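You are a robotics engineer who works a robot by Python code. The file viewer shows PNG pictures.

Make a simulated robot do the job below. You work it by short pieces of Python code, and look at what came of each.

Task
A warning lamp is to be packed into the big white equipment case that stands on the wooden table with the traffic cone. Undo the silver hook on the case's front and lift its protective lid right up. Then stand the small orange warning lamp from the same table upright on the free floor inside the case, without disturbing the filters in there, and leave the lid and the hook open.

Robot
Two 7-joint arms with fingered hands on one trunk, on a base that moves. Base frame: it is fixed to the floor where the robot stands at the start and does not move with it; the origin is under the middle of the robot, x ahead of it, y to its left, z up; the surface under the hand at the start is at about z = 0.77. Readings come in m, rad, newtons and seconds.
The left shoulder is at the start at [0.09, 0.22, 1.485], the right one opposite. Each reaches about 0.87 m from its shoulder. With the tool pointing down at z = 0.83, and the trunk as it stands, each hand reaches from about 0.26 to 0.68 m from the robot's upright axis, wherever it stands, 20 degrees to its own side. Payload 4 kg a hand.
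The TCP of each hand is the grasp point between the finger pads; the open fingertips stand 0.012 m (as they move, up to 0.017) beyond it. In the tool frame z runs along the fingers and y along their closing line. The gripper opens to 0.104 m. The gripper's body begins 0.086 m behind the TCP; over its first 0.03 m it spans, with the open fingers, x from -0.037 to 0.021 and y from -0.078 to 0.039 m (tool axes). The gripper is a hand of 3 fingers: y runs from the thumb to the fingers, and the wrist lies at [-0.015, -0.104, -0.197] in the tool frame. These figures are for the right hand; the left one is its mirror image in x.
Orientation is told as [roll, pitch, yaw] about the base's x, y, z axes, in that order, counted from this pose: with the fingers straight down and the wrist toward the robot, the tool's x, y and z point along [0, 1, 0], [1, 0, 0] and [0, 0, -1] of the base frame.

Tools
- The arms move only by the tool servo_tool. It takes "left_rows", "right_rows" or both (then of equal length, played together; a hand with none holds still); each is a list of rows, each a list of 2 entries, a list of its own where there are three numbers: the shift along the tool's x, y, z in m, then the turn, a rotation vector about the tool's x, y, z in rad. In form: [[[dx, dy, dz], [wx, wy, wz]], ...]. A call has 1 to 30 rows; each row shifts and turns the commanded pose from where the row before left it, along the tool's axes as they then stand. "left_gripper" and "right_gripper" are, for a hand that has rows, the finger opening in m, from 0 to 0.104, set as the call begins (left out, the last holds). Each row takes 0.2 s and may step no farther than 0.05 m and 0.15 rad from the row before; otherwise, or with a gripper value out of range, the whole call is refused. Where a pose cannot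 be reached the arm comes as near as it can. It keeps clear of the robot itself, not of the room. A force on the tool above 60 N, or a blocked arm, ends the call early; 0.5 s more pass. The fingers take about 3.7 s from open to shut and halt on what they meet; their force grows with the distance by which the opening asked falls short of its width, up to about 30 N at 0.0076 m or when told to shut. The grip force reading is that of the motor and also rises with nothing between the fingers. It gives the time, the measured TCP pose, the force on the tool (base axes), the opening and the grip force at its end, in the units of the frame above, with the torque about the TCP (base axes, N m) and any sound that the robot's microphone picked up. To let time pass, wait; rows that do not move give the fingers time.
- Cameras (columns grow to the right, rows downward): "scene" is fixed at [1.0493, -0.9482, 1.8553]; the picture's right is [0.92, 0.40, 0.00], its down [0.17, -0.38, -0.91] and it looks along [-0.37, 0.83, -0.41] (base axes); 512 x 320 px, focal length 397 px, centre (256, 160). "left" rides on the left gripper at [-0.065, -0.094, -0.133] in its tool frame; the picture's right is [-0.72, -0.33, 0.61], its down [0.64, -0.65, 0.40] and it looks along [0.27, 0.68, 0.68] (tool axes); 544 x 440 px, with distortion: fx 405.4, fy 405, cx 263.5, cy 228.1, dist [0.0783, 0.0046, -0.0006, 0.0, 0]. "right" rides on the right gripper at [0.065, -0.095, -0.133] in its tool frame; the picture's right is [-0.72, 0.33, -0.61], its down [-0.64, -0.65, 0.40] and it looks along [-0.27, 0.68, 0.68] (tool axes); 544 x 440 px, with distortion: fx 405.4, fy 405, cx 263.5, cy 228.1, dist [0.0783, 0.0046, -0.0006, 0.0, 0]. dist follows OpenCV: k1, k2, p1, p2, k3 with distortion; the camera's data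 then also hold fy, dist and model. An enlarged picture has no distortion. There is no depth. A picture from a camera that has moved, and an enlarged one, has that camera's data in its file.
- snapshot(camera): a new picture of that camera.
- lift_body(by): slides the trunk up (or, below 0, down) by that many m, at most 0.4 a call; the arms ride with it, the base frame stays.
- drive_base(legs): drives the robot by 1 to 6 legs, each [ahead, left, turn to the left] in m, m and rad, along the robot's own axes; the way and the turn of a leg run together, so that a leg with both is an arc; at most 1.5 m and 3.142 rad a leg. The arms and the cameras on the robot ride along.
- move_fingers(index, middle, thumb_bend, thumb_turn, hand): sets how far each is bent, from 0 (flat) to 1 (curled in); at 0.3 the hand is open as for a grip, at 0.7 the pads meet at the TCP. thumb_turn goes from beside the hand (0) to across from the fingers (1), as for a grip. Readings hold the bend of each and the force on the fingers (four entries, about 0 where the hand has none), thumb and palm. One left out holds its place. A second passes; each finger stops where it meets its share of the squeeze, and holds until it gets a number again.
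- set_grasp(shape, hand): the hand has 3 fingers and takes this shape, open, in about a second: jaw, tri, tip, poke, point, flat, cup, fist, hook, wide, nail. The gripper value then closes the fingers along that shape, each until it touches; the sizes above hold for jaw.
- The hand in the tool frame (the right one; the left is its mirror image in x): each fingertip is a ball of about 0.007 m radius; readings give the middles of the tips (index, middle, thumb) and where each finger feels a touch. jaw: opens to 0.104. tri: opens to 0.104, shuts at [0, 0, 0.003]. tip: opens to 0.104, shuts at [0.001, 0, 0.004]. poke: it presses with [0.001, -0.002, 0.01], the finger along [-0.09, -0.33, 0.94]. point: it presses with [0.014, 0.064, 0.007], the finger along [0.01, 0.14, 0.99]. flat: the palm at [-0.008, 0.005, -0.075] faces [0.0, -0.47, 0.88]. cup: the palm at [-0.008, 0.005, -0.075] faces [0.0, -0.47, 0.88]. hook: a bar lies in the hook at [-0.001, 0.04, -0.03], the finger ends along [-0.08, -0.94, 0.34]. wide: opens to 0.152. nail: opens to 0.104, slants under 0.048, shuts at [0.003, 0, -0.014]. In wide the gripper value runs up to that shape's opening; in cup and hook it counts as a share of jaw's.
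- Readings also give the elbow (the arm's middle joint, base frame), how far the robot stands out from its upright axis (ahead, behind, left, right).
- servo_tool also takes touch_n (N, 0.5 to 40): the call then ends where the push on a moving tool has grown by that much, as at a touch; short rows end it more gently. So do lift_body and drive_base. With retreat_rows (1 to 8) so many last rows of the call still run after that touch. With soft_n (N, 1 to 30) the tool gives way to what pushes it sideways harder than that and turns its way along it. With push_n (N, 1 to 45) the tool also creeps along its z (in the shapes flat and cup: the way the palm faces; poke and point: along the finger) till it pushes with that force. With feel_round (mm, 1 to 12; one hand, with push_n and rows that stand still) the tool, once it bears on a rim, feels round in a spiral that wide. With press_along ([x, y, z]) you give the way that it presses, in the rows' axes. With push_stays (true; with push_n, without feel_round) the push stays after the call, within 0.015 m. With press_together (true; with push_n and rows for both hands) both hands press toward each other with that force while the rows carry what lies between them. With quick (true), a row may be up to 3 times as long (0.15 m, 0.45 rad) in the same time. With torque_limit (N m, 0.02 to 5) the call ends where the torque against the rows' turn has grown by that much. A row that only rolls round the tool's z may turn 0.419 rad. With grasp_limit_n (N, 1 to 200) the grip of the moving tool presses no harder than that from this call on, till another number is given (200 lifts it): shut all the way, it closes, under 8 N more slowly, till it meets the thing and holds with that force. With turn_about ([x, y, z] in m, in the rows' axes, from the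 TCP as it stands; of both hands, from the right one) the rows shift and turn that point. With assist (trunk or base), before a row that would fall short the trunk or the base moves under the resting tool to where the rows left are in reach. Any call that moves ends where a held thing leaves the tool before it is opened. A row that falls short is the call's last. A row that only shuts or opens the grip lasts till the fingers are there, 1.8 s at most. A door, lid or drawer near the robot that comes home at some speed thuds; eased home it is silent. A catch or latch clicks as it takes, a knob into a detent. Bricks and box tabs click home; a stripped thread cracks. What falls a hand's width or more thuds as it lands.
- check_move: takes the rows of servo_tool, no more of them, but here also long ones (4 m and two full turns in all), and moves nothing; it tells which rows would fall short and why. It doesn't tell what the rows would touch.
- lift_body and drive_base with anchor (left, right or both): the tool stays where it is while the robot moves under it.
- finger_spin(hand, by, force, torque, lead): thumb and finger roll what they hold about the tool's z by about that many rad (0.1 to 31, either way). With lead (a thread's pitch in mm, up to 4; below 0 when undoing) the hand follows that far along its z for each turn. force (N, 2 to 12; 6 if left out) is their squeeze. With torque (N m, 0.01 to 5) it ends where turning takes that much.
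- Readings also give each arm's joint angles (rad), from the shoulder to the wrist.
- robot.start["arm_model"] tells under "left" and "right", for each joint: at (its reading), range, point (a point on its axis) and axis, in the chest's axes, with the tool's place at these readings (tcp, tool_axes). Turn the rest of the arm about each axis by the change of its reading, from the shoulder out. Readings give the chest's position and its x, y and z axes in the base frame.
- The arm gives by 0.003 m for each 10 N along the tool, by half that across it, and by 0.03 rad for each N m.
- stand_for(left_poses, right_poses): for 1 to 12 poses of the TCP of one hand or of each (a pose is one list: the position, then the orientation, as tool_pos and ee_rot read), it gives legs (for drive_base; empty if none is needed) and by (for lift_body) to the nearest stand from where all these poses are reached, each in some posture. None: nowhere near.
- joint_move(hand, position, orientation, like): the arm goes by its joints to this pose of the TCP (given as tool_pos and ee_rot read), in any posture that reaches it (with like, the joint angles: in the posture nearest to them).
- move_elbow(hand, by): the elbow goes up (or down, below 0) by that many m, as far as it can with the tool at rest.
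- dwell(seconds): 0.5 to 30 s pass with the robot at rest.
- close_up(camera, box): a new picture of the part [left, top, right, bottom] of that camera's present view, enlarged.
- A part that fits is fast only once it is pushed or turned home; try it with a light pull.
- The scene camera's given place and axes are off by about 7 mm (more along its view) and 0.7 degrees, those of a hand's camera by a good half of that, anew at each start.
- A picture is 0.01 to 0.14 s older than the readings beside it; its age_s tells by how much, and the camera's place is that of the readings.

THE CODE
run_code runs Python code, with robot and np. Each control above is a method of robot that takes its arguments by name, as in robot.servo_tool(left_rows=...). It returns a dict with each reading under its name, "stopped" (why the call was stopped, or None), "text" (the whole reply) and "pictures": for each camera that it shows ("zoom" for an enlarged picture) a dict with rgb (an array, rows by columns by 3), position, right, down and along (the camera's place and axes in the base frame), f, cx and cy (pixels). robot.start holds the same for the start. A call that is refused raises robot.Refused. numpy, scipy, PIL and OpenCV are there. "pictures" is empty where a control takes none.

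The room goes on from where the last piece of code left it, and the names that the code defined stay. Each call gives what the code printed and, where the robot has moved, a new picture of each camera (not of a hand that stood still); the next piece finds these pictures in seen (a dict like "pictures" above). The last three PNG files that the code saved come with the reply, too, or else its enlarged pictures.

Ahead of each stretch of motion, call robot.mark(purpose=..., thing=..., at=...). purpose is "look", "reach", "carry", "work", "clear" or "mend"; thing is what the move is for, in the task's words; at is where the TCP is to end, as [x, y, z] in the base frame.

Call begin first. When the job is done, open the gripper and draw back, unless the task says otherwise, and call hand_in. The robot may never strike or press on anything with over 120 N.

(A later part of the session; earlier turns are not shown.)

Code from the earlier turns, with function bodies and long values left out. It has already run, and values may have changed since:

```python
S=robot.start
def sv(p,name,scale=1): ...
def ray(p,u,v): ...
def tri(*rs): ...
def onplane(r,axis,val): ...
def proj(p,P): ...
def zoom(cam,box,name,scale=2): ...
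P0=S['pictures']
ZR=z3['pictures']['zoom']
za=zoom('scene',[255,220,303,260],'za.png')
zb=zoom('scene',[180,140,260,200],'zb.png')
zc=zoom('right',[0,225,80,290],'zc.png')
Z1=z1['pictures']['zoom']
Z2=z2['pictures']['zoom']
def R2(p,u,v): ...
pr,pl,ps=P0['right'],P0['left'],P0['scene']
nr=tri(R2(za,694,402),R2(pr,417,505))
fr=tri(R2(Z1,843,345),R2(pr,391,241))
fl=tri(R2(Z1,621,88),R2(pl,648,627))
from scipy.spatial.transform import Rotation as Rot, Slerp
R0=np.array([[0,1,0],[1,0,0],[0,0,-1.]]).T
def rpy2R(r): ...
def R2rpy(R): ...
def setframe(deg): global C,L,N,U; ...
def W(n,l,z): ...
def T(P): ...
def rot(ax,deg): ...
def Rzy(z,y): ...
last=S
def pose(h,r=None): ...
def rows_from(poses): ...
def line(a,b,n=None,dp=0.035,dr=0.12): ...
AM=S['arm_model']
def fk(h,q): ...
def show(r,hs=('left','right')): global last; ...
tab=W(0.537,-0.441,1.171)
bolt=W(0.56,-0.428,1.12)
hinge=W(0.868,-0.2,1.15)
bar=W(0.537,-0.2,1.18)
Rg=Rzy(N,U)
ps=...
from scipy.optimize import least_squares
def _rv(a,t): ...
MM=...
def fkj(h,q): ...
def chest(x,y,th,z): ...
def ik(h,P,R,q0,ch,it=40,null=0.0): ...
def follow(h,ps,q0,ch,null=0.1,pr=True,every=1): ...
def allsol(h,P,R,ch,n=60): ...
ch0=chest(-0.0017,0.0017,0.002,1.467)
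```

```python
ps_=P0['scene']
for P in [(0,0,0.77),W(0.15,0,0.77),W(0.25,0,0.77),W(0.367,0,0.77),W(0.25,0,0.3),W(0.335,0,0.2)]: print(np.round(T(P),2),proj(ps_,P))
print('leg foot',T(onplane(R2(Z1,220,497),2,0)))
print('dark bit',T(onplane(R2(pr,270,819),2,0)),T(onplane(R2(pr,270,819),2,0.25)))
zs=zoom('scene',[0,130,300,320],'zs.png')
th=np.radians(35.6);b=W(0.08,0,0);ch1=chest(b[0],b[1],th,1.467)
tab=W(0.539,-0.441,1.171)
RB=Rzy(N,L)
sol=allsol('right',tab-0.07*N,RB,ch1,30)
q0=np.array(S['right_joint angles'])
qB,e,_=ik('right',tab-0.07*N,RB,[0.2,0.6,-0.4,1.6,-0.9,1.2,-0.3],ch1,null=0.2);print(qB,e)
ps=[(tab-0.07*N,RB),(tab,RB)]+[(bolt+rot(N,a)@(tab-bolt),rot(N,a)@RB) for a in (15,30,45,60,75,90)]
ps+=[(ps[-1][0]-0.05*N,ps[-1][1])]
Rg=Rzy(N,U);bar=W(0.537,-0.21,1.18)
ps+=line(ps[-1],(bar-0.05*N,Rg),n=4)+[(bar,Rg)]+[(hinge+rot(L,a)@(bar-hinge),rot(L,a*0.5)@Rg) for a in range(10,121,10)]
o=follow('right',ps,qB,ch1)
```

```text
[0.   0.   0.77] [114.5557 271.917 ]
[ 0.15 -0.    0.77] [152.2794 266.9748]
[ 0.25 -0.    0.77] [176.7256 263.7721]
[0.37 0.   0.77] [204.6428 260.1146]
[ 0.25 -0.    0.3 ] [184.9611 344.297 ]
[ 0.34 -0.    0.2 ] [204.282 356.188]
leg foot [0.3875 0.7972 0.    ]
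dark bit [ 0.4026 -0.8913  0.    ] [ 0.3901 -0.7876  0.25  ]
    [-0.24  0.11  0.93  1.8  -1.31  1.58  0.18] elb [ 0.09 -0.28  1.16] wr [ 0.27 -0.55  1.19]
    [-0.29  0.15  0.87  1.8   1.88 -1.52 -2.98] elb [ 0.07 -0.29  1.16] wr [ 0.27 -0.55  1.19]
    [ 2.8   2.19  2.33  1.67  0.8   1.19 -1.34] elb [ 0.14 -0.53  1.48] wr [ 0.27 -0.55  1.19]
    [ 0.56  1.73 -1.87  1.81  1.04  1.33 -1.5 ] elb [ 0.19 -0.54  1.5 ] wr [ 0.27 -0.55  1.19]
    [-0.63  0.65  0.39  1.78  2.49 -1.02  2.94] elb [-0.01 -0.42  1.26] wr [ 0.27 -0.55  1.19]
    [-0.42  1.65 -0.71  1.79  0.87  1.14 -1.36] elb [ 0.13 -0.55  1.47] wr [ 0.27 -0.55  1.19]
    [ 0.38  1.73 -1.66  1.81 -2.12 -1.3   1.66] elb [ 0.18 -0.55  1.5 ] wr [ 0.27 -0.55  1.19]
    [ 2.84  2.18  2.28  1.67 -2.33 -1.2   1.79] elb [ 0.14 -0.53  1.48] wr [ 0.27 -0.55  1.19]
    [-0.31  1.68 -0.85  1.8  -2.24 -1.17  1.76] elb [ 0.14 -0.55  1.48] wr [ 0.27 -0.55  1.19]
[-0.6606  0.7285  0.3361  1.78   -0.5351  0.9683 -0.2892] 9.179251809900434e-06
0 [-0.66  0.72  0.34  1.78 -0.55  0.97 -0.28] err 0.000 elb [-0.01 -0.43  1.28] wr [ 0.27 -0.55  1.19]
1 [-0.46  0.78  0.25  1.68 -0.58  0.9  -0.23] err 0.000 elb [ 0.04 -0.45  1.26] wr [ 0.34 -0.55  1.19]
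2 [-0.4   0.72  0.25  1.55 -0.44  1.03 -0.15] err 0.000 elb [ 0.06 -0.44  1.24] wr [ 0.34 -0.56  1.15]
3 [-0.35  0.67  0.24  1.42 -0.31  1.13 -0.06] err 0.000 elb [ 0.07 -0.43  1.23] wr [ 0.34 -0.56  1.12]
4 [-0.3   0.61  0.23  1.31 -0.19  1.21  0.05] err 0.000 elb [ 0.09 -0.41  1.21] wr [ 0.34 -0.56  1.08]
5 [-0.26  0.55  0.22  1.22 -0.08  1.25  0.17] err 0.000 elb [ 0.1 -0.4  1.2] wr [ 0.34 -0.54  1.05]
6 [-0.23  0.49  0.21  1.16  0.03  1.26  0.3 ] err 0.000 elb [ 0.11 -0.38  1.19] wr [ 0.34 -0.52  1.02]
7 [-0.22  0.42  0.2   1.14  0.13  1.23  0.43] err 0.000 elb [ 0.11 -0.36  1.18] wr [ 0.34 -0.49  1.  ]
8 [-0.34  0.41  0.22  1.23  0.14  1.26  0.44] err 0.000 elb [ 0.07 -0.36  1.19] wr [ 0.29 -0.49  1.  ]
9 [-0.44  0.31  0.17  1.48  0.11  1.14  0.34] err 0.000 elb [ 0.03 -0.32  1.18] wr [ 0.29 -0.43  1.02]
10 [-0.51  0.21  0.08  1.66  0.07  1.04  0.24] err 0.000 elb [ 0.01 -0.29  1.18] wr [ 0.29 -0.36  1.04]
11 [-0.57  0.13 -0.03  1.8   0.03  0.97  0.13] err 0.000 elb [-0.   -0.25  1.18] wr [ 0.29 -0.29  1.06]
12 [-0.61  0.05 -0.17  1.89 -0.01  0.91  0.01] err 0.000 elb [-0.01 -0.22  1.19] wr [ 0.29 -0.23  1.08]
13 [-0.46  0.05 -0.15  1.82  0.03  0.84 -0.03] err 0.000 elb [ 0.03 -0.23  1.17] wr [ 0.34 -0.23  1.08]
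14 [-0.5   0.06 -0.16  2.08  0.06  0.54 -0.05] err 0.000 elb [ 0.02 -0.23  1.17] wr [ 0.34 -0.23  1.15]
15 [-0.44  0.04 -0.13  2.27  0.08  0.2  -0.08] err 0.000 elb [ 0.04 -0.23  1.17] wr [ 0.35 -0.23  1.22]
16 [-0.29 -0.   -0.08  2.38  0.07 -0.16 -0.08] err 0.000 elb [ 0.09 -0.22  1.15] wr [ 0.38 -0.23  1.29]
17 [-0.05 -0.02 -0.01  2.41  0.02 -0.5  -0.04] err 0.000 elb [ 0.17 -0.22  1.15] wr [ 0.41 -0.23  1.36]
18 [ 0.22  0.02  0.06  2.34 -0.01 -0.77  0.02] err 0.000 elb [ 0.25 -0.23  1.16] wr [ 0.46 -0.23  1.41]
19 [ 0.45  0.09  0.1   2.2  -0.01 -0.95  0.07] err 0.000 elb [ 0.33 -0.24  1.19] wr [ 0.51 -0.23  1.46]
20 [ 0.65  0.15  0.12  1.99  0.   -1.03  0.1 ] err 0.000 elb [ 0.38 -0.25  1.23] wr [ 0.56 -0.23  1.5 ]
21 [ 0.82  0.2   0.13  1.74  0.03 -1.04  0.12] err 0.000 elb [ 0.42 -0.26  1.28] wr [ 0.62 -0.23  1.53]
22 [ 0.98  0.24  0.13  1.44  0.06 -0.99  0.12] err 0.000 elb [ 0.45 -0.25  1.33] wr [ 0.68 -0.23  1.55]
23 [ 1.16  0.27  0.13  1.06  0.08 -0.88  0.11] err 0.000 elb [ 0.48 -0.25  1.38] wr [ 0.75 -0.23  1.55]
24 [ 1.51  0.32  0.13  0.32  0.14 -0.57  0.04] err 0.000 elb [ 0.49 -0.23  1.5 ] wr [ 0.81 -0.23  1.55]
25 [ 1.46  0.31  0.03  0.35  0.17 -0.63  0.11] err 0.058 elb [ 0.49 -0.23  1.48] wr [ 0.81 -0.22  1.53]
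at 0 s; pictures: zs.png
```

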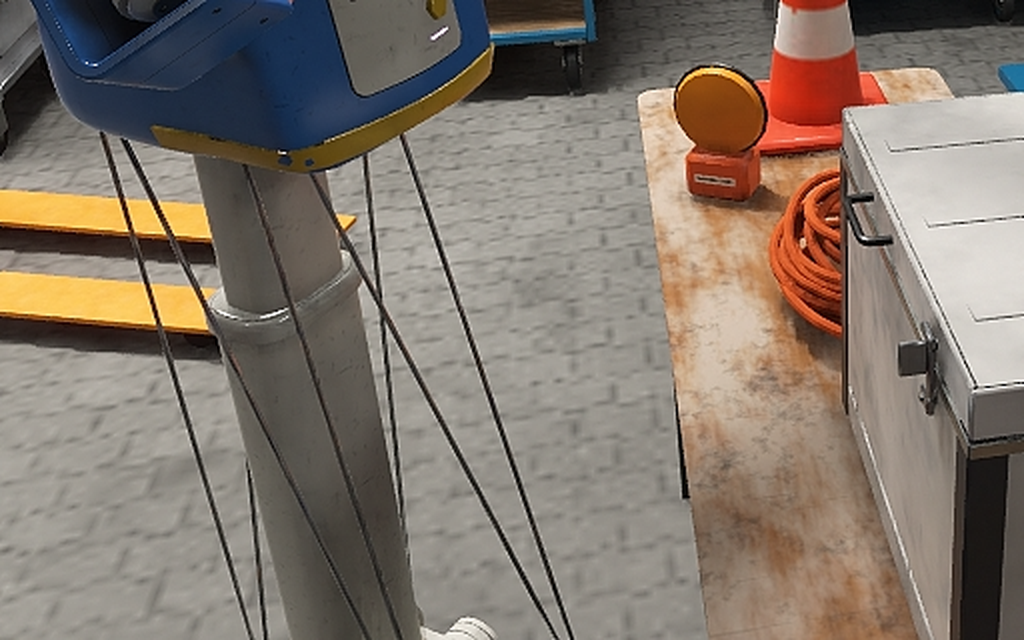

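```python
robot.mark(purpose='reach',thing='silver hook',at=tab.tolist())
r=robot.drive_base(legs=[[0.087,0.028,float(th)]]);show(r)
def bez(a,b,ctrl,n,rt=None,ease=True):
    pts=[a[0]]+list(ctrl)+[b[0]];sl=Slerp([0,1],Rot.from_matrix([a[1],b[1]]))
    def ev(t):
        P=[np.array(p) for p in pts]
        while len(P)>1: P=[P[i]*(1-t)+P[i+1]*t for i in range(len(P)-1)]
        return P[0]
    tt=np.linspace(0,1,200);pp=np.array([ev(t) for t in tt]);s=np.r_[0,np.cumsum(np.linalg.norm(np.diff(pp,axis=0),axis=1))];s/=s[-1]
    out=[]
    for u in np.linspace(0,1,n+1)[1:]:
        if ease: u=0.55*u+0.45*(3*u*u-2*u**3)
        out.append((ev(np.interp(u,s,tt)),sl(np.clip(rt(u) if rt else u,0,1)).as_matrix()))
    return out
def chk(h,ps):
    rows=rows_from([pose(h)]+ps)
    print('n',len(rows),'max step',max(np.linalg.norm(r[0]) for r in rows),max(np.linalg.norm(r[1]) for r in rows))
    print(robot.check_move(**{h+'_rows':rows})['text']);return rows
def curch():
    return np.array(last['chest position']),np.array(last['chest axes']).T
print(last['chest axes'],last['stands out'])
pre=(W(0.475,-0.441,1.171),RB)
ps=bez(pose('right'),pre,[W(0.47,-0.3,1.5),W(0.40,-0.441,1.2)],20)
rows=chk('right',ps)
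o=follow('right',ps,last['right_joint angles'],curch(),every=2)
```

```text
t 2.8 stopped None base [0.0697, 0.0552, 0.637] chest [0.0716, 0.0566, 1.4668]
left T [0.5764 0.3983 1.5547] rot [-0.004, 0.003, 0.636] F(nlz) [-0.7207  0.024  -0.2   ] M [ 0.0023 -0.014   0.    ] open 0.1034 grip 0.1 ff [0.0, 0.0, 0.0, 0.0, 0.0, 0.0] 
   q [1.429, 1.801, -0.791, 1.815, 1.745, -1.487, 0.468] elbow T [0.2184 0.5239 1.5924] tips [[-0.0055, 0.0577, 0.0033], [0.0109, 0.059, 0.0037], [0.0009, -0.0599, 0.002]]
right T [ 0.53   -0.0034  1.6291] rot [-0.002, 0.003, 0.636] F(nlz) [-0.0924  0.5581  0.2   ] M [-0.0058 -0.0081 -0.01  ] open 0.1035 grip 0.0 ff [0.0, 0.0, 0.0, 0.0, 0.0, 0.1] 
   q [2.32, 0.983, -1.283, 1.77, -1.332, 1.674, -1.817] elbow T [ 0.3664 -0.3242  1.7307] tips [[0.006, 0.0582, 0.0035], [-0.0112, 0.0585, 0.0042], [-0.0005, -0.0588, 0.0021]]
[[0.804, 0.5946, -0.0021], [-0.5946, 0.804, -0.002], [0.0005, 0.0028, 1.0]] [0.572, 0.348, 0.594, 0.388]
n 20 max step 0.04083105267870558 0.12756388219659687
right hand would fall short: row 7, 8, 9, 10, 11, 12, 13, 14, 15, 16, 17, 18, 19, 20 (row 7: joint 4 at its end (1 is at the shoulder); short by 0.027 m and 0.087 rad; another posture of the arm reaches the last pose; with assist the robot looks for a place from which the rows are in reach)
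right fingertips at the last pose, as now bent (base frame): [[0.612, -0.034, 1.167], [0.613, -0.033, 1.184], [0.68, -0.13, 1.172]]
0 [ 2.32  1.04 -1.3   1.85 -1.35  1.64 -1.85] err 0.000 elb [ 0.36 -0.34  1.73] wr [ 0.42 -0.03  1.81]
2 [ 2.31  1.2  -1.32  2.08 -1.42  1.59 -1.93] err 0.000 elb [ 0.34 -0.39  1.72] wr [ 0.39 -0.07  1.78]
4 [ 2.26  1.42 -1.3   2.34 -1.53  1.52 -2.05] err 0.000 elb [ 0.3  -0.44  1.69] wr [ 0.36 -0.12  1.73]
6 [ 2.11  1.73 -1.23  2.49 -1.68  1.38 -2.24] err 0.063 elb [ 0.24 -0.5   1.63] wr [ 0.34 -0.2   1.7 ]
8 [ 1.86  2.55 -1.24  2.49 -1.75  0.83 -2.79] err 0.248 elb [ 0.01 -0.48  1.53] wr [ 0.29 -0.38  1.66]
10 [ 1.62  2.55 -1.71  2.49 -2.46  0.33 -2.92] err 0.193 elb [ 0.01 -0.48  1.56] wr [ 0.33 -0.43  1.53]
12 [ 1.72  2.55 -2.3   2.49 -2.84 -0.04 -2.98] err 0.112 elb [ 0.01 -0.48  1.52] wr [ 0.3  -0.43  1.4 ]
14 [ 1.72  2.55 -2.51  2.49 -2.84 -0.39 -2.98] err 0.218 elb [ 0.01 -0.48  1.52] wr [ 0.28 -0.42  1.36]
16 [ 1.98  2.55 -2.55  2.17 -2.84 -0.72 -2.98] err 0.238 elb [ 0.02 -0.49  1.48] wr [ 0.32 -0.5   1.35]
18 [ 2.17  2.55 -2.55  1.91 -2.84 -1.04 -2.98] err 0.304 elb [ 0.04 -0.5   1.46] wr [ 0.34 -0.57  1.37]
19 [ 2.26  2.55 -2.55  1.82 -2.84 -1.15 -2.98] err 0.335 elb [ 0.05 -0.5   1.45] wr [ 0.35 -0.6   1.38]
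at 3 s; pictures: scene, right, left
```

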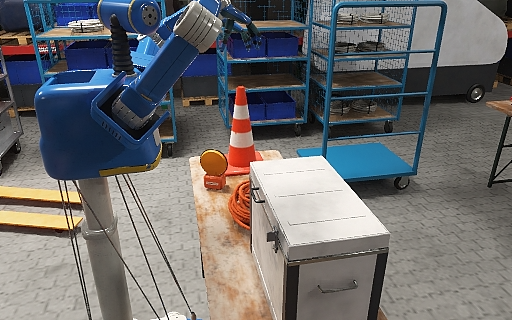

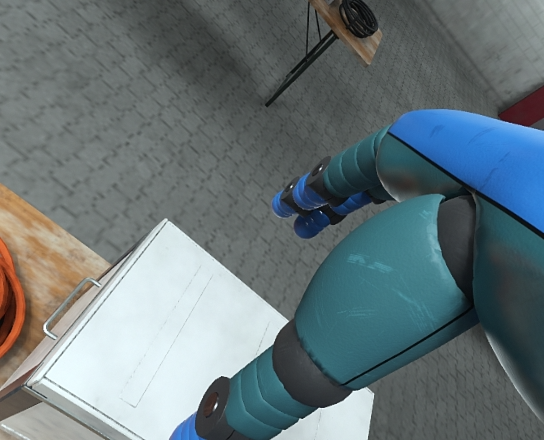

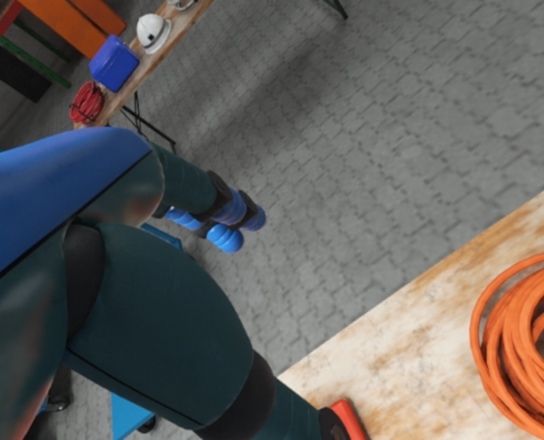

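```python
P1=dict(seen)
q0=np.array(last['right_joint angles']);ch=curch()
for seed in ([0.0,1.0,-0.7,1.8,0.2,0.8,-0.7],[-0.4,0.8,0,1.8,-0.3,0.9,-0.4],[0.3,1.4,-1.3,1.8,0.6,1.0,-1.1]):
    qB,e,pts=ik('right',*pre,seed,ch);print(qB,e,T(pts[3]))
    for t in np.linspace(0,1,9):
        p,Rr,pts,_=fkj('right',q0+(qB-q0)*t);print('   ',np.round(T(ch[0]+ch[1]@p),2),'z',np.round(T(ch[1]@Rr[:,2]),2),'y',np.round(T(ch[1]@Rr[:,1]),2),'wr',np.round(T(ch[0]+ch[1]@pts[5]),2))
for ctrl in ([W(0.65,-0.35,1.55),W(0.47,-0.46,1.3)],[W(0.6,-0.45,1.6),W(0.45,-0.48,1.3)]):
    ps=bez(pose('right'),pre,ctrl,22)
    rows=chk('right',ps)
    o=follow('right',ps,last['right_joint angles'],curch(),every=2,null=0.3)
```

```text
[-0.7618  1.3519 -0.1296  1.7644  0.4703  0.9631 -1.0692] 6.626698943036683e-07 [ 0.0617 -0.526   1.4234]
    [ 0.53 -0.01  1.63] z [-0. -0. -1.] y [ 1.    0.01 -0.  ] wr [ 0.42 -0.02  1.83]
    [ 0.53 -0.01  1.54] z [-0.45  0.27 -0.85] y [ 0.89  0.02 -0.46] wr [ 0.52 -0.08  1.76]
    [ 0.52 -0.02  1.49] z [-0.71  0.54 -0.46] y [ 0.58  0.08 -0.81] wr [ 0.6  -0.15  1.66]
    [ 0.53 -0.04  1.45] z [-0.67  0.74  0.03] y [ 0.2   0.22 -0.96] wr [ 0.63 -0.22  1.54]
    [ 0.54 -0.09  1.42] z [-0.36  0.82  0.43] y [-0.16  0.41 -0.9 ] wr [ 0.62 -0.3   1.43]
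    [ 0.56 -0.16  1.37] z [0.1  0.77 0.63] y [-0.37  0.62 -0.69] wr [ 0.57 -0.38  1.33]
    [ 0.57 -0.25  1.31] z [0.56 0.58 0.59] y [-0.41  0.81 -0.41] wr [ 0.49 -0.45  1.25]
    [ 0.54 -0.34  1.24] z [0.89 0.31 0.35] y [-0.27  0.95 -0.16] wr [ 0.39 -0.5   1.2 ]
    [ 0.47 -0.44  1.17] z [ 1.  0. -0.] y [ 0.  1. -0.] wr [ 0.28 -0.55  1.19]
[-0.7251  0.8747  0.246   1.767  -0.2885  0.918  -0.4772] 1.5202237889800115e-05 [-0.0022 -0.459   1.3185]
    [ 0.53 -0.01  1.63] z [-0. -0. -1.] y [ 1.    0.01 -0.  ] wr [ 0.42 -0.02  1.83]
    [0.53 0.02 1.55] z [-0.37  0.29 -0.88] y [ 0.92  0.01 -0.39] wr [ 0.51 -0.06  1.76]
    [0.53 0.02 1.5 ] z [-0.61  0.57 -0.55] y [ 0.69  0.04 -0.73] wr [ 0.58 -0.11  1.68]
    [0.55 0.01 1.47] z [-0.6   0.79 -0.1 ] y [ 0.33  0.14 -0.93] wr [ 0.62 -0.17  1.58]
    [ 0.57 -0.03  1.43] z [-0.34  0.89  0.31] y [-0.04  0.31 -0.95] wr [ 0.63 -0.24  1.47]
    [ 0.59 -0.1   1.38] z [0.1  0.84 0.54] y [-0.32  0.54 -0.78] wr [ 0.6  -0.33  1.36]
    [ 0.6  -0.2   1.31] z [0.55 0.64 0.53] y [-0.41  0.77 -0.49] wr [ 0.52 -0.41  1.26]
    [ 0.56 -0.32  1.23] z [0.88 0.34 0.32] y [-0.29  0.94 -0.2 ] wr [ 0.41 -0.48  1.2 ]
    [ 0.47 -0.44  1.17] z [ 1.  0. -0.] y [ 0.  1. -0.] wr [ 0.28 -0.55  1.19]
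[-0.029   1.729  -1.2122  1.8002  0.9806  1.2647 -1.4405] 5.546242333094259e-07 [ 0.1744 -0.542   1.4905]
    [ 0.53 -0.01  1.63] z [-0. -0. -1.] y [ 1.    0.01 -0.  ] wr [ 0.42 -0.02  1.83]
    [ 0.52 -0.04  1.54] z [-0.48  0.2  -0.85] y [ 0.87 -0.04 -0.5 ] wr [ 0.53 -0.09  1.76]
    [ 0.5  -0.06  1.48] z [-0.76  0.43 -0.48] y [ 0.52 -0.03 -0.86] wr [ 0.6  -0.16  1.66]
    [ 0.49 -0.09  1.44] z [-0.76  0.65  0.  ] y [ 0.07  0.09 -0.99] wr [ 0.63 -0.23  1.55]
    [ 0.5  -0.12  1.42] z [-0.47  0.78  0.41] y [-0.33  0.28 -0.9 ] wr [ 0.62 -0.31  1.43]
    [ 0.52 -0.17  1.38] z [0.   0.78 0.63] y [-0.55  0.53 -0.65] wr [ 0.57 -0.38  1.33]
    [ 0.54 -0.24  1.32] z [0.5  0.62 0.6 ] y [-0.55  0.76 -0.34] wr [ 0.49 -0.45  1.25]
    [ 0.53 -0.34  1.25] z [0.87 0.35 0.35] y [-0.34  0.94 -0.09] wr [ 0.39 -0.5   1.2 ]
    [ 0.47 -0.44  1.17] z [ 1.  0. -0.] y [ 0.  1. -0.] wr [ 0.28 -0.55  1.19]
n 22 max step 0.0392537283114711 0.11600420075817397
right hand would fall short: row 11, 12, 13, 14, 15, 16, 17, 18, 19, 20, 21, 22 (row 11: joint 2, 4 at its end (1 is at the shoulder); short by 0.024 m and 0.07 rad; another posture of the arm reaches the last pose; with assist the robot looks for a place from which the rows are in reach)
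right fingertips at the last pose, as now bent (base frame): [[0.612, -0.034, 1.166], [0.613, -0.033, 1.183], [0.68, -0.13, 1.172]]
0 [ 2.34  1.03 -1.34  1.82 -1.35  1.62 -1.88] err 0.000 elb [ 0.36 -0.34  1.73] wr [ 0.43 -0.03  1.82]
2 [ 2.32  1.17 -1.38  1.95 -1.43  1.56 -2.01] err 0.000 elb [ 0.34 -0.38  1.72] wr [ 0.42 -0.07  1.8 ]
4 [ 2.24  1.35 -1.37  2.11 -1.56  1.48 -2.17] err 0.000 elb [ 0.32 -0.42  1.69] wr [ 0.42 -0.13  1.76]
6 [ 2.1   1.58 -1.33  2.3  -1.72  1.35 -2.37] err 0.000 elb [ 0.28 -0.48  1.65] wr [ 0.41 -0.19  1.72]
8 [ 1.87  1.89 -1.28  2.47 -1.89  1.08 -2.61] err 0.000 elb [ 0.21 -0.51  1.6 ] wr [ 0.39 -0.26  1.65]
10 [ 1.5   2.24 -1.26  2.49 -2.16  0.59 -2.76] err 0.055 elb [ 0.1  -0.51  1.59] wr [ 0.38 -0.35  1.59]
12 [ 1.63  2.44 -1.8   2.49 -2.79  0.19 -2.72] err 0.054 elb [ 0.04 -0.49  1.56] wr [ 0.35 -0.42  1.5 ]
14 [ 1.88  2.55 -2.3   2.44 -2.84 -0.14 -2.98] err 0.071 elb [ 0.02 -0.49  1.5 ] wr [ 0.33 -0.44  1.42]
16 [ 1.99  2.55 -2.55  2.25 -2.84 -0.44 -2.98] err 0.169 elb [ 0.02 -0.49  1.48] wr [ 0.32 -0.48  1.36]
18 [ 2.11  2.55 -2.55  2.03 -2.84 -0.77 -2.98] err 0.228 elb [ 0.04 -0.5   1.46] wr [ 0.34 -0.54  1.36]
20 [ 2.21  2.55 -2.55  1.88 -2.84 -1.05 -2.98] err 0.303 elb [ 0.05 -0.5   1.45] wr [ 0.35 -0.58  1.37]
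21 [ 2.26  2.55 -2.55  1.82 -2.84 -1.15 -2.98] err 0.335 elb [ 0.05 -0.5   1.45] wr [ 0.35 -0.6   1.38]
n 22 max step 0.04151693560795825 0.11600420075817397
right hand would fall short: row 12, 13, 14, 15, 16, 17, 18, 19, 20, 21, 22 (row 12: joint 2, 4, 7 at its end (1 is at the shoulder); short by 0.042 m and 0.122 rad; another posture of the arm reaches the last pose; with assist the robot looks for a place from which the rows are in reach)
right fingertips at the last pose, as now bent (base frame): [[0.613, -0.034, 1.166], [0.613, -0.033, 1.183], [0.68, -0.13, 1.172]]
0 [ 2.35  1.04 -1.34  1.82 -1.34  1.63 -1.88] err 0.000 elb [ 0.36 -0.34  1.74] wr [ 0.42 -0.04  1.82]
2 [ 2.34  1.19 -1.37  1.95 -1.41  1.58 -2.03] err 0.000 elb [ 0.34 -0.38  1.72] wr [ 0.41 -0.08  1.81]
4 [ 2.27  1.4  -1.33  2.11 -1.51  1.52 -2.22] err 0.000 elb [ 0.31 -0.43  1.69] wr [ 0.4  -0.14  1.78]
6 [ 2.12  1.67 -1.25  2.29 -1.62  1.39 -2.47] err 0.000 elb [ 0.26 -0.49  1.64] wr [ 0.39 -0.21  1.74]
8 [ 1.88  2.02 -1.18  2.44 -1.7   1.08 -2.79] err 0.000 elb [ 0.16 -0.52  1.59] wr [ 0.37 -0.29  1.69]
10 [ 1.36  2.44 -1.08  2.49 -1.72  0.41 -2.98] err 0.051 elb [ 0.04 -0.48  1.61] wr [ 0.34 -0.37  1.62]
12 [ 1.36  2.55 -1.54  2.49 -2.56 -0.05 -2.84] err 0.010 elb [ 0.01 -0.46  1.6 ] wr [ 0.32 -0.43  1.53]
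14 [ 1.7   2.55 -2.12  2.39 -2.84 -0.3  -2.98] err 0.064 elb [ 0.01 -0.48  1.53] wr [ 0.32 -0.47  1.44]
16 [ 1.9   2.55 -2.46  2.21 -2.84 -0.54 -2.98] err 0.161 elb [ 0.02 -0.49  1.49] wr [ 0.31 -0.5   1.37]
18 [ 2.08  2.55 -2.55  2.01 -2.84 -0.81 -2.98] err 0.224 elb [ 0.03 -0.5   1.47] wr [ 0.33 -0.55  1.36]
20 [ 2.21  2.55 -2.55  1.87 -2.84 -1.06 -2.98] err 0.301 elb [ 0.05 -0.5   1.45] wr [ 0.35 -0.58  1.37]
21 [ 2.26  2.55 -2.55  1.82 -2.84 -1.15 -2.98] err 0.335 elb [ 0.05 -0.5   1.45] wr [ 0.35 -0.6   1.38]
at 3 s; pictures: scene
```

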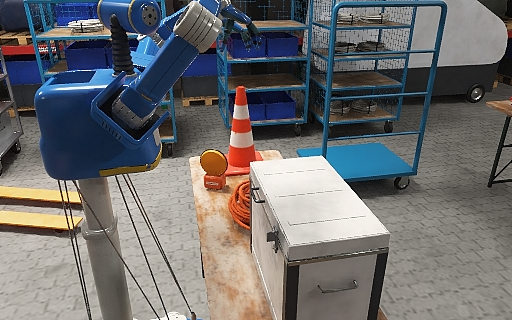

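```python
WR={'right':np.array([-0.015,-0.104,-0.197]),'left':np.array([0.015,-0.104,-0.197])}
def wristpath(h,a,b,ctrl,n,rt=None):
    w=WR[h];ps=bez((a[0]+a[1]@w,a[1]),(b[0]+b[1]@w,b[1]),ctrl,n,rt)
    return [(p-R@w,R) for p,R in ps]
def handballs(h,P,R,op=0.104):
    s=1 if h=='right' else -1
    B=[((0,op/2+0.007,0.004),0.012),((0,-op/2-0.007,0.003),0.01),((0,0.035+op/4,-0.04),0.025),((0,-0.03-op/4,-0.04),0.018),((0,-0.02,-0.1),0.05),((0.065*s,-0.095,-0.133),0.03),((-0.01*s,-0.06,-0.14),0.05),((-0.015*s,-0.104,-0.197),0.06)]
    return [(P+R@np.array(c),r) for c,r in B]
def dbox(P,lo,hi):
    q=T(P);return np.linalg.norm(np.maximum(0,np.maximum(np.array(lo)-q,q-np.array(hi))))
def clear(h,ps,lo,hi,op=0.104): return np.round([min(dbox(c,lo,hi)-r for c,r in handballs(h,P,R,op)) for P,R in ps],3)
for ctrl in ([W(0.62,-0.15,1.6),W(0.42,-0.5,1.3)],[W(0.66,-0.15,1.6),W(0.48,-0.5,1.32)]):
    ps=wristpath('right',pose('right'),pre,ctrl,24)
    rows=chk('right',ps)
    print(np.round([T(p) for p,R in ps[::2]],2).tolist())
    print(clear('right',ps,(0.53,-0.54,0.77),(0.87,0.03,1.205),0.05))
    o=follow('right',ps,last['right_joint angles'],curch(),every=3,null=0.3)
```

```text
n 24 max step 0.03775647569466106 0.10636300492394125
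right hand would fall short: row 16, 17, 18, 19, 20, 21, 22, 23, 24 (row 16: joint 5, 7 at its end (1 is at the shoulder); short by 0.031 m and 0.105 rad; another posture of the arm reaches the last pose; with assist the robot looks for a place from which the rows are in reach)
right fingertips at the last pose, as now bent (base frame): [[0.612, -0.034, 1.166], [0.612, -0.033, 1.183], [0.679, -0.13, 1.172]]
[[0.55, -0.02, 1.62], [0.59, -0.05, 1.58], [0.63, -0.09, 1.54], [0.66, -0.14, 1.5], [0.68, -0.2, 1.45], [0.68, -0.25, 1.4], [0.68, -0.3, 1.36], [0.65, -0.35, 1.32], [0.62, -0.38, 1.28], [0.58, -0.41, 1.24], [0.54, -0.43, 1.21], [0.49, -0.44, 1.18]]
[ 0.396  0.38   0.361  0.34   0.317  0.294  0.27   0.246  0.222  0.198
  0.175  0.153  0.129  0.101  0.077  0.061  0.053  0.033  0.021  0.006
 -0.009 -0.003  0.019  0.039]
0 [ 2.32  1.01 -1.36  1.8  -1.37  1.6  -1.87] err 0.000 elb [ 0.37 -0.33  1.73] wr [ 0.44 -0.03  1.81]
3 [ 2.21  1.13 -1.46  1.94 -1.6   1.43 -2.04] err 0.000 elb [ 0.37 -0.37  1.7 ] wr [ 0.48 -0.07  1.74]
6 [ 2.02  1.32 -1.53  2.11 -1.94  1.21 -2.21] err 0.000 elb [ 0.36 -0.43  1.65] wr [ 0.5  -0.14  1.65]
9 [ 1.74  1.55 -1.57  2.26 -2.4   0.94 -2.34] err 0.000 elb [ 0.31 -0.49  1.6 ] wr [ 0.5  -0.23  1.56]
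12 [ 0.91  1.75 -1.06  2.31 -2.84  0.61 -2.36] err 0.043 elb [ 0.24 -0.53  1.54] wr [ 0.47 -0.32  1.46]
15 [-0.34  1.34  0.09  2.19 -2.84  0.2  -2.98] err 0.079 elb [ 0.13 -0.53  1.4 ] wr [ 0.43 -0.41  1.36]
18 [-0.6   1.15  0.2   2.02 -2.84 -0.33 -2.98] err 0.203 elb [ 0.06 -0.51  1.36] wr [ 0.37 -0.48  1.29]
21 [-0.67  1.01  0.2   1.77 -2.84 -0.87 -2.98] err 0.284 elb [ 0.03 -0.49  1.34] wr [ 0.32 -0.55  1.21]
23 [-0.66  0.95  0.2   1.6  -2.84 -1.17 -2.98] err 0.319 elb [ 0.02 -0.48  1.32] wr [ 0.28 -0.58  1.18]
n 24 max step 0.04015581559729286 0.10636300492394125
right hand would fall short: row 16, 17, 18, 19, 20, 21, 22, 23, 24 (row 16: joint 5, 7 at its end (1 is at the shoulder); short by 0.032 m and 0.105 rad; another posture of the arm reaches the last pose; with assist the robot looks for a place from which the rows are in reach)
right fingertips at the last pose, as now bent (base frame): [[0.612, -0.034, 1.166], [0.613, -0.032, 1.183], [0.68, -0.13, 1.172]]
[[0.55, -0.02, 1.62], [0.6, -0.05, 1.58], [0.65, -0.09, 1.54], [0.69, -0.14, 1.5], [0.71, -0.2, 1.45], [0.72, -0.26, 1.4], [0.71, -0.31, 1.36], [0.68, -0.36, 1.31], [0.65, -0.39, 1.27], [0.6, -0.42, 1.24], [0.55, -0.44, 1.21], [0.5, -0.44, 1.18]]
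[ 0.396  0.381  0.363  0.342  0.32   0.296  0.272  0.247  0.223  0.198
  0.175  0.152  0.124  0.092  0.062  0.041  0.033  0.025  0.011  0.
 -0.01  -0.009  0.016  0.039]
0 [ 2.32  1.01 -1.36  1.79 -1.37  1.6  -1.88] err 0.000 elb [ 0.37 -0.33  1.73] wr [ 0.44 -0.03  1.81]
3 [ 2.2   1.12 -1.47  1.9  -1.61  1.41 -2.07] err 0.000 elb [ 0.37 -0.37  1.7 ] wr [ 0.49 -0.07  1.75]
6 [ 2.01  1.28 -1.54  2.03 -1.95  1.18 -2.25] err 0.000 elb [ 0.37 -0.42  1.65] wr [ 0.53 -0.14  1.66]
9 [ 1.75  1.5  -1.6   2.14 -2.39  0.88 -2.38] err 0.000 elb [ 0.33 -0.48  1.6 ] wr [ 0.53 -0.24  1.56]
12 [ 0.93  1.67 -1.06  2.18 -2.84  0.56 -2.45] err 0.025 elb [ 0.26 -0.52  1.53] wr [ 0.51 -0.33  1.45]
15 [-0.21  1.36 -0.02  2.09 -2.84  0.16 -2.98] err 0.074 elb [ 0.16 -0.54  1.4 ] wr [ 0.46 -0.42  1.36]
18 [-0.53  1.17  0.15  1.95 -2.84 -0.35 -2.98] err 0.198 elb [ 0.08 -0.51  1.36] wr [ 0.39 -0.49  1.28]
21 [-0.65  1.02  0.19  1.74 -2.84 -0.87 -2.98] err 0.283 elb [ 0.03 -0.49  1.34] wr [ 0.32 -0.55  1.21]
23 [-0.66  0.95  0.2   1.6  -2.84 -1.17 -2.98] err 0.319 elb [ 0.02 -0.48  1.32] wr [ 0.28 -0.58  1.18]
at 3 s; pictures: scene
```

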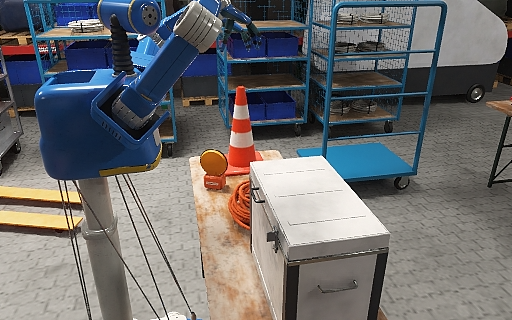

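```python
def optpath(h,q0,q1,ch,boxes,op,marg=0.05,wq=0.12,n=14,extra=None):
    rg=MM[h]['rg']
    def Q(x,t): return q0+(q1-q0)*t+x[:7]*np.sin(np.pi*t)+x[7:]*np.sin(2*np.pi*t)
    def PP(q):
        p,Rr,pts,_=fkj(h,q);return ch[0]+ch[1]@p,ch[1]@Rr
    def res(x):
        qs=[Q(x,t) for t in np.linspace(0,1,n+1)];ps=[PP(q) for q in qs];r=[]
        for i in range(n):
            r+=list(ps[i+1][0]-ps[i][0])+list(0.25*Rot.from_matrix(ps[i][1].T@ps[i+1][1]).as_rotvec())+list(wq*(qs[i+1]-qs[i]))
            q=qs[i+1]
            r+=list(2*np.maximum(0,rg[:,0]+0.3-q))+list(2*np.maximum(0,q-rg[:,1]+0.3))
            r.append(5*max(0,marg-min(dbox(c,lo,hi)-rr for lo,hi in boxes for c,rr in handballs(h,*ps[i+1],op))))
            if extra: r+=extra(q)
        return np.array(r)
    x=least_squares(res,np.zeros(14),max_nfev=25).x
    return lambda t:(PP(Q(x,t)),Q(x,t))
def sample(f,a,b,n):
    # resample evenly (eased) and pin both ends on the true poses
    tt=np.linspace(0,1,120);pp=[f(t)[0] for t in tt]
    s=np.r_[0,np.cumsum([np.hypot(np.linalg.norm(B[0]-A[0]),0.3*np.linalg.norm(Rot.from_matrix(A[1].T@B[1]).as_rotvec())) for A,B in zip(pp[:-1],pp[1:])])];s/=s[-1]
    d0,d1=a[0]-pp[0][0],b[0]-pp[-1][0];w0=Rot.from_matrix(a[1]@pp[0][1].T).as_rotvec();w1=Rot.from_matrix(b[1]@pp[-1][1].T).as_rotvec();out=[]
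    for u in np.linspace(0,1,n+1)[1:]:
        u=0.55*u+0.45*(3*u*u-2*u**3);P,R=f(np.interp(u,s,tt))[0]
        out.append((P+d0*(1-u)+d1*u,Rot.from_rotvec(w0*(1-u)+w1*u).as_matrix()@Rot.from_matrix(R).as_matrix()))
    return out
casebox=((0.53,-0.54,0.77),(0.87,0.03,1.205))
pre=(W(0.47,-0.441,1.175),RB)
qB,e,pts=ik('right',*pre,[0.0,1.0,-0.7,1.8,0.2,0.8,-0.7],ch)
f=optpath('right',q0,qB,ch,[casebox],0.05,extra=lambda q:[2*max(0,0.8-q[5])])
ps=sample(f,pose('right'),pre,24)
rows=chk('right',ps)
print(np.round([T(p) for p,R in ps[::2]],2).tolist())
print(clear('right',ps,*casebox,0.05))
o=follow('right',ps,last['right_joint angles'],curch(),every=3,null=0.1)
```

```text
n 24 max step 0.03495314367175862 0.2149140769739157
every row is in reach
right fingertips at the last pose, as now bent (base frame): [[0.608, -0.037, 1.17], [0.609, -0.036, 1.187], [0.676, -0.133, 1.176]]
[[0.53, -0.01, 1.62], [0.53, -0.04, 1.59], [0.53, -0.07, 1.56], [0.52, -0.11, 1.52], [0.51, -0.15, 1.47], [0.5, -0.2, 1.42], [0.48, -0.24, 1.37], [0.47, -0.29, 1.33], [0.46, -0.34, 1.3], [0.47, -0.38, 1.26], [0.47, -0.41, 1.23], [0.47, -0.43, 1.19]]
[0.395 0.38  0.363 0.345 0.326 0.304 0.278 0.244 0.208 0.173 0.14  0.114
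 0.097 0.084 0.075 0.051 0.045 0.059 0.072 0.06  0.047 0.042 0.044 0.044]
0 [ 2.28  1.02 -1.3   1.78 -1.27  1.63 -1.79] err 0.000 elb [ 0.37 -0.34  1.72] wr [ 0.44 -0.04  1.82]
3 [ 2.12  1.22 -1.31  1.83 -1.03  1.52 -1.72] err 0.000 elb [ 0.36 -0.4   1.68] wr [ 0.5  -0.13  1.79]
6 [ 1.86  1.46 -1.35  1.88 -0.74  1.43 -1.69] err 0.000 elb [ 0.33 -0.46  1.63] wr [ 0.55 -0.24  1.7 ]
9 [ 1.54  1.65 -1.45  1.91 -0.43  1.36 -1.75] err 0.000 elb [ 0.28 -0.51  1.58] wr [ 0.57 -0.36  1.56]
12 [ 1.18  1.79 -1.6   1.91 -0.09  1.36 -1.86] err 0.000 elb [ 0.24 -0.53  1.55] wr [ 0.51 -0.46  1.41]
15 [ 0.86  1.87 -1.72  1.88  0.27  1.39 -1.89] err 0.000 elb [ 0.2  -0.53  1.55] wr [ 0.41 -0.53  1.3 ]
18 [ 0.62  1.85 -1.76  1.85  0.63  1.41 -1.78] err 0.000 elb [ 0.2  -0.53  1.53] wr [ 0.33 -0.55  1.24]
21 [ 0.45  1.79 -1.72  1.83  0.91  1.38 -1.6 ] err 0.000 elb [ 0.2  -0.54  1.51] wr [ 0.29 -0.55  1.21]
23 [ 0.37  1.76 -1.68  1.82  1.03  1.34 -1.49] err 0.000 elb [ 0.19 -0.54  1.5 ] wr [ 0.27 -0.55  1.19]
at 3 s; pictures: scene
```

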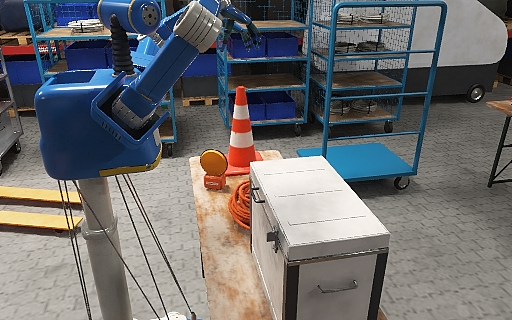

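```python
def sample(f,a,b,dp=0.04,dr=0.135):
    tt=np.linspace(0,1,120);pp=[f(t)[0] for t in tt]
    s=np.r_[0,np.cumsum([max(np.linalg.norm(B[0]-A[0])/dp,np.linalg.norm(Rot.from_matrix(A[1].T@B[1]).as_rotvec())/dr) for A,B in zip(pp[:-1],pp[1:])])]
    n=int(np.ceil(s[-1]+1.4));w=np.ones(n);w[0]=0.5;w[-1]=0.35;w[-2]=0.75;us=np.cumsum(w)/w.sum();s/=s[-1]
    d0,d1=a[0]-pp[0][0],b[0]-pp[-1][0];w0=Rot.from_matrix(a[1]@pp[0][1].T).as_rotvec();w1=Rot.from_matrix(b[1]@pp[-1][1].T).as_rotvec();out=[]
    for u in us:
        P,R=f(np.interp(u,s,tt))[0]
        out.append((P+d0*(1-u)+d1*u,Rot.from_rotvec(w0*(1-u)+w1*u).as_matrix()@Rot.from_matrix(R).as_matrix()))
    return out
f=optpath('right',q0,qB,ch,[casebox],0.05,wq=0.07,extra=lambda q:[2*max(0,0.7-q[5])])
ps=sample(f,pose('right'),pre)
rows=chk('right',ps)
print(np.round([T(p) for p,R in ps[::2]],2).tolist())
print(clear('right',ps,*casebox,0.05))
o=follow('right',ps,last['right_joint angles'],curch(),every=3,null=0.1)
seq=ps[2::3]+[(tab,RB)]+[(bolt+rot(N,a)@(tab-bolt),rot(N,a)@RB) for a in (30,60,90)]
seq+=[(seq[-1][0]-0.05*N,seq[-1][1]),(bar-0.05*N,Rg),(bar,Rg)]+[(hinge+rot(L,a)@(bar-hinge),rot(L,50*(a/100)**2)@Rg) for a in (15,30,45,60,75,90,100,110)]
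_=chk('right',seq)
```

```text
n 33 max step 0.022200692346879068 0.1339627339273648
Traceback (most recent call last):
  File "code12", line 13, in <module>
    rows=chk('right',ps)
  File "code8", line 19, in chk
    print(robot.check_move(**{h+'_rows':rows})['text']);return rows
          ~~~~~~~~~~~~~~~~^^^^^^^^^^^^^^^^^^^^
Refused: the rows must be a list of 1 to 30 entries
at 3 s; pictures: none, as the robot has not moved
```

```python
def optpath(h,q0,q1,ch,boxes,op,marg=0.05,wq=0.12,wr=0.25,n=14,extra=None):
    rg=MM[h]['rg']
    def Q(x,t): return q0+(q1-q0)*t+x[:7]*np.sin(np.pi*t)+x[7:14]*np.sin(2*np.pi*t)+x[14:]*np.sin(3*np.pi*t)
    def PP(q):
        p,Rr,pts,_=fkj(h,q);return ch[0]+ch[1]@p,ch[1]@Rr
    def res(x):
        qs=[Q(x,t) for t in np.linspace(0,1,n+1)];ps=[PP(q) for q in qs];r=[]
        for i in range(n):
            r+=list(ps[i+1][0]-ps[i][0])+list(wr*Rot.from_matrix(ps[i][1].T@ps[i+1][1]).as_rotvec())+list(wq*(qs[i+1]-qs[i]))
            q=qs[i+1]
            r+=list(2*np.maximum(0,rg[:,0]+0.25-q))+list(2*np.maximum(0,q-rg[:,1]+0.25))
            r.append(5*max(0,marg-min(dbox(c,lo,hi)-rr for lo,hi in boxes for c,rr in handballs(h,*ps[i+1],op))))
            if extra: r+=extra(q)
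        return np.array(r)
    x=least_squares(res,np.zeros(21),max_nfev=30).x
    return lambda t:(PP(Q(x,t)),Q(x,t))
cands={}
for seed in ([-0.4,0.8,0,1.8,-0.3,0.9,-0.4],[-0.5,0.4,0.6,1.8,-1.0,1.2,0.]):
  qB,e,pts=ik('right',*pre,seed,ch)
  for wr in (0.5,1.0):
    f=optpath('right',q0,qB,ch,[casebox],0.05,marg=0.04,wq=0.08,wr=wr,extra=lambda q:[2*max(0,0.6-q[5])])
    ps=sample(f,pose('right'),pre);print(qB,wr,len(ps))
    if len(ps)<=30:
        rows=chk('right',ps);cands[(seed[1],wr)]=ps
        print(np.round([T(p) for p,R in ps[::3]],2).tolist(), clear('right',ps,*casebox,0.05).min())
        print(np.round([f(t)[1] for t in np.linspace(0,1,7)],2))
```

```text
[-0.7464  0.8744  0.2602  1.7828 -0.2848  0.92   -0.4757] 0.5 33
[-0.7464  0.8744  0.2602  1.7828 -0.2848  0.92   -0.4757] 1.0 33
[-0.5238  0.394   0.6232  1.7964 -0.9545  1.2336  0.0123] 0.5 33
[-0.5238  0.394   0.6232  1.7964 -0.9545  1.2336  0.0123] 1.0 33
at 3 s; pictures: none, as the robot has not moved
```

```python
qB,e,pts=ik('right',*pre,[-0.4,0.8,0,1.8,-0.3,0.9,-0.4],ch)
f=optpath('right',q0,qB,ch,[casebox],0.05,marg=0.05,wq=0.08,wr=0.7,extra=lambda q:[2*max(0,0.7-q[5])])
ps=sample(f,pose('right'),pre,dr=0.1478);print(len(ps))
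rows=chk('right',ps)
print(np.round([T(p) for p,R in ps[::3]],2).tolist(), clear('right',ps,*casebox,0.05))
seq=ps[2::3]+[(tab,RB)]+[(bolt+rot(N,a)@(tab-bolt),rot(N,a)@RB) for a in (30,60,90)]
seq+=[(seq[-1][0]-0.05*N,seq[-1][1]),(bar-0.05*N,Rg),(bar,Rg)]+[(hinge+rot(L,a)@(bar-hinge),rot(L,50*(a/100)**2)@Rg) for a in (15,30,45,60,75,90,100,110)]
_=chk('right',seq)
```

```text
30
n 30 max step 0.02482664033358709 0.14678249067458599
every row is in reach
right fingertips at the last pose, as now bent (base frame): [[0.608, -0.037, 1.17], [0.608, -0.036, 1.187], [0.675, -0.133, 1.176]]
[[0.53, -0.01, 1.62], [0.53, -0.05, 1.57], [0.53, -0.1, 1.53], [0.53, -0.14, 1.48], [0.52, -0.18, 1.43], [0.51, -0.23, 1.39], [0.49, -0.28, 1.34], [0.47, -0.33, 1.29], [0.46, -0.38, 1.25], [0.47, -0.42, 1.2]] [0.398 0.378 0.359 0.34  0.322 0.304 0.286 0.269 0.25  0.228 0.206 0.184
 0.163 0.143 0.124 0.107 0.093 0.084 0.08  0.08  0.071 0.064 0.071 0.074
 0.067 0.057 0.048 0.045 0.045 0.044]
n 25 max step 0.2787364346474998 0.5235987755982991
right hand would fall short: row 22, 23, 24, 25 (row 22: joint 5 at its end (1 is at the shoulder); short by 0.021 m and 0.035 rad; another posture of the arm reaches the last pose; with assist the robot looks for a place from which the rows are in reach)
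right fingertips at the last pose, as now bent (base frame): [[0.983, 0.45, 1.479], [0.994, 0.437, 1.479], [0.903, 0.385, 1.422]]
at 3 s; pictures: scene
```

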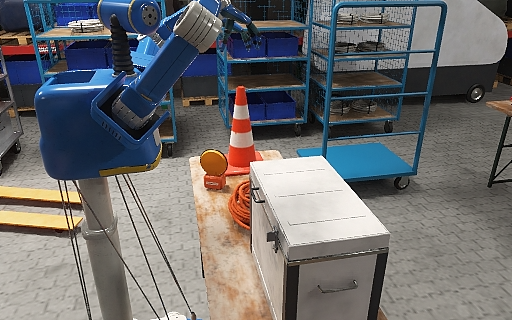

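```python
robot.mark(purpose='reach',thing='silver hook',at=tab.tolist())
r=robot.servo_tool(right_rows=rows,right_gripper=0.04);show(r,('right',))
print(r['trunk travel left (down, up)'])
```

```text
t 10.0 stopped None base [0.0697, 0.0551, 0.637] chest [0.0727, 0.0541, 1.4682]
right T [ 0.47   -0.4426  1.1763] rot [-1.573, -0.001, 2.191] F(nlz) [ 1.1975  0.1266 -0.3   ] M [-0.014  -0.0023 -0.04  ] open 0.0415 grip 0.0 ff [0.1, 0.1, 0.0, 0.1, 0.0, 0.0] 
   q [0.728, 1.737, -2.105, 1.817, 1.068, 1.407, -1.529] elbow T [ 0.2147 -0.5389  1.5077] tips [[0.0059, 0.0273, 0.0036], [-0.0104, 0.027, 0.0042], [0.0002, -0.0275, 0.0029]]
  > right joints allow a turn about the tool's z of: [4.887, -1.047]
[-0.883, 0.057]
at 10 s; pictures: scene, right
```

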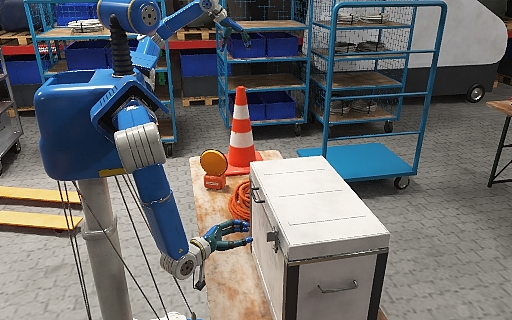

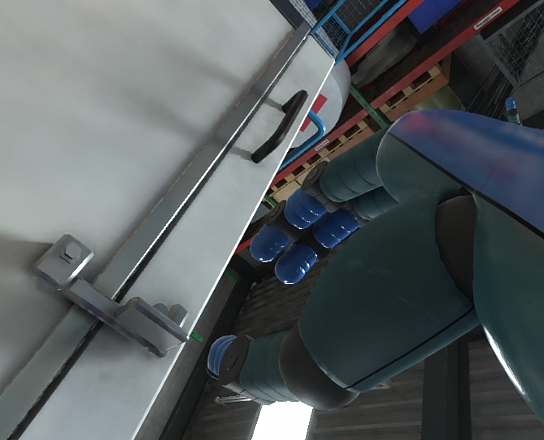

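```python
P2=dict(seen)
h2=zoom('right',[20,220,210,374],'h2.png')
b2=zoom('right',[220,70,344,170],'b2.png')
s2=zoom('scene',[225,210,305,260],'s2.png')
def tips(h,r=None):
    r=r or last;P,R=pose(h,r);return [P+R@np.array(t) for t in r[h+'_fingertips']]
print([proj(s2,t)*2+0.5 for t in tips('right')]);print([proj(P2['right'],t) for t in tips('right')])
for n_,P in dict(bolt=[0.6997,-0.0254,1.12],tabo=[0.6888,-0.0487,1.1879],tabb=[0.6899,-0.0483,1.1542],tip=[0.6963,-0.0104,1.1882]).items(): print(n_,proj(h2,P)*2)
print(proj(b2,[0.6102,0.1237,1.18])*2)
```

```text
[array([270.8783, 311.056 ]), array([272.8151, 252.4121]), array([312.4345, 431.3753])]
[array([261.5467, 255.676 ]), array([285.0733, 277.643 ]), array([225.5403, 366.6005])]
bolt [427.854  270.4767]
tabo [1034.9544  736.8948]
tabb [739.4215 530.5114]
tip [1008.5881  579.942 ]
[386.7669 912.7336]
at 10 s; pictures: h2.png, b2.png, s2.png
```

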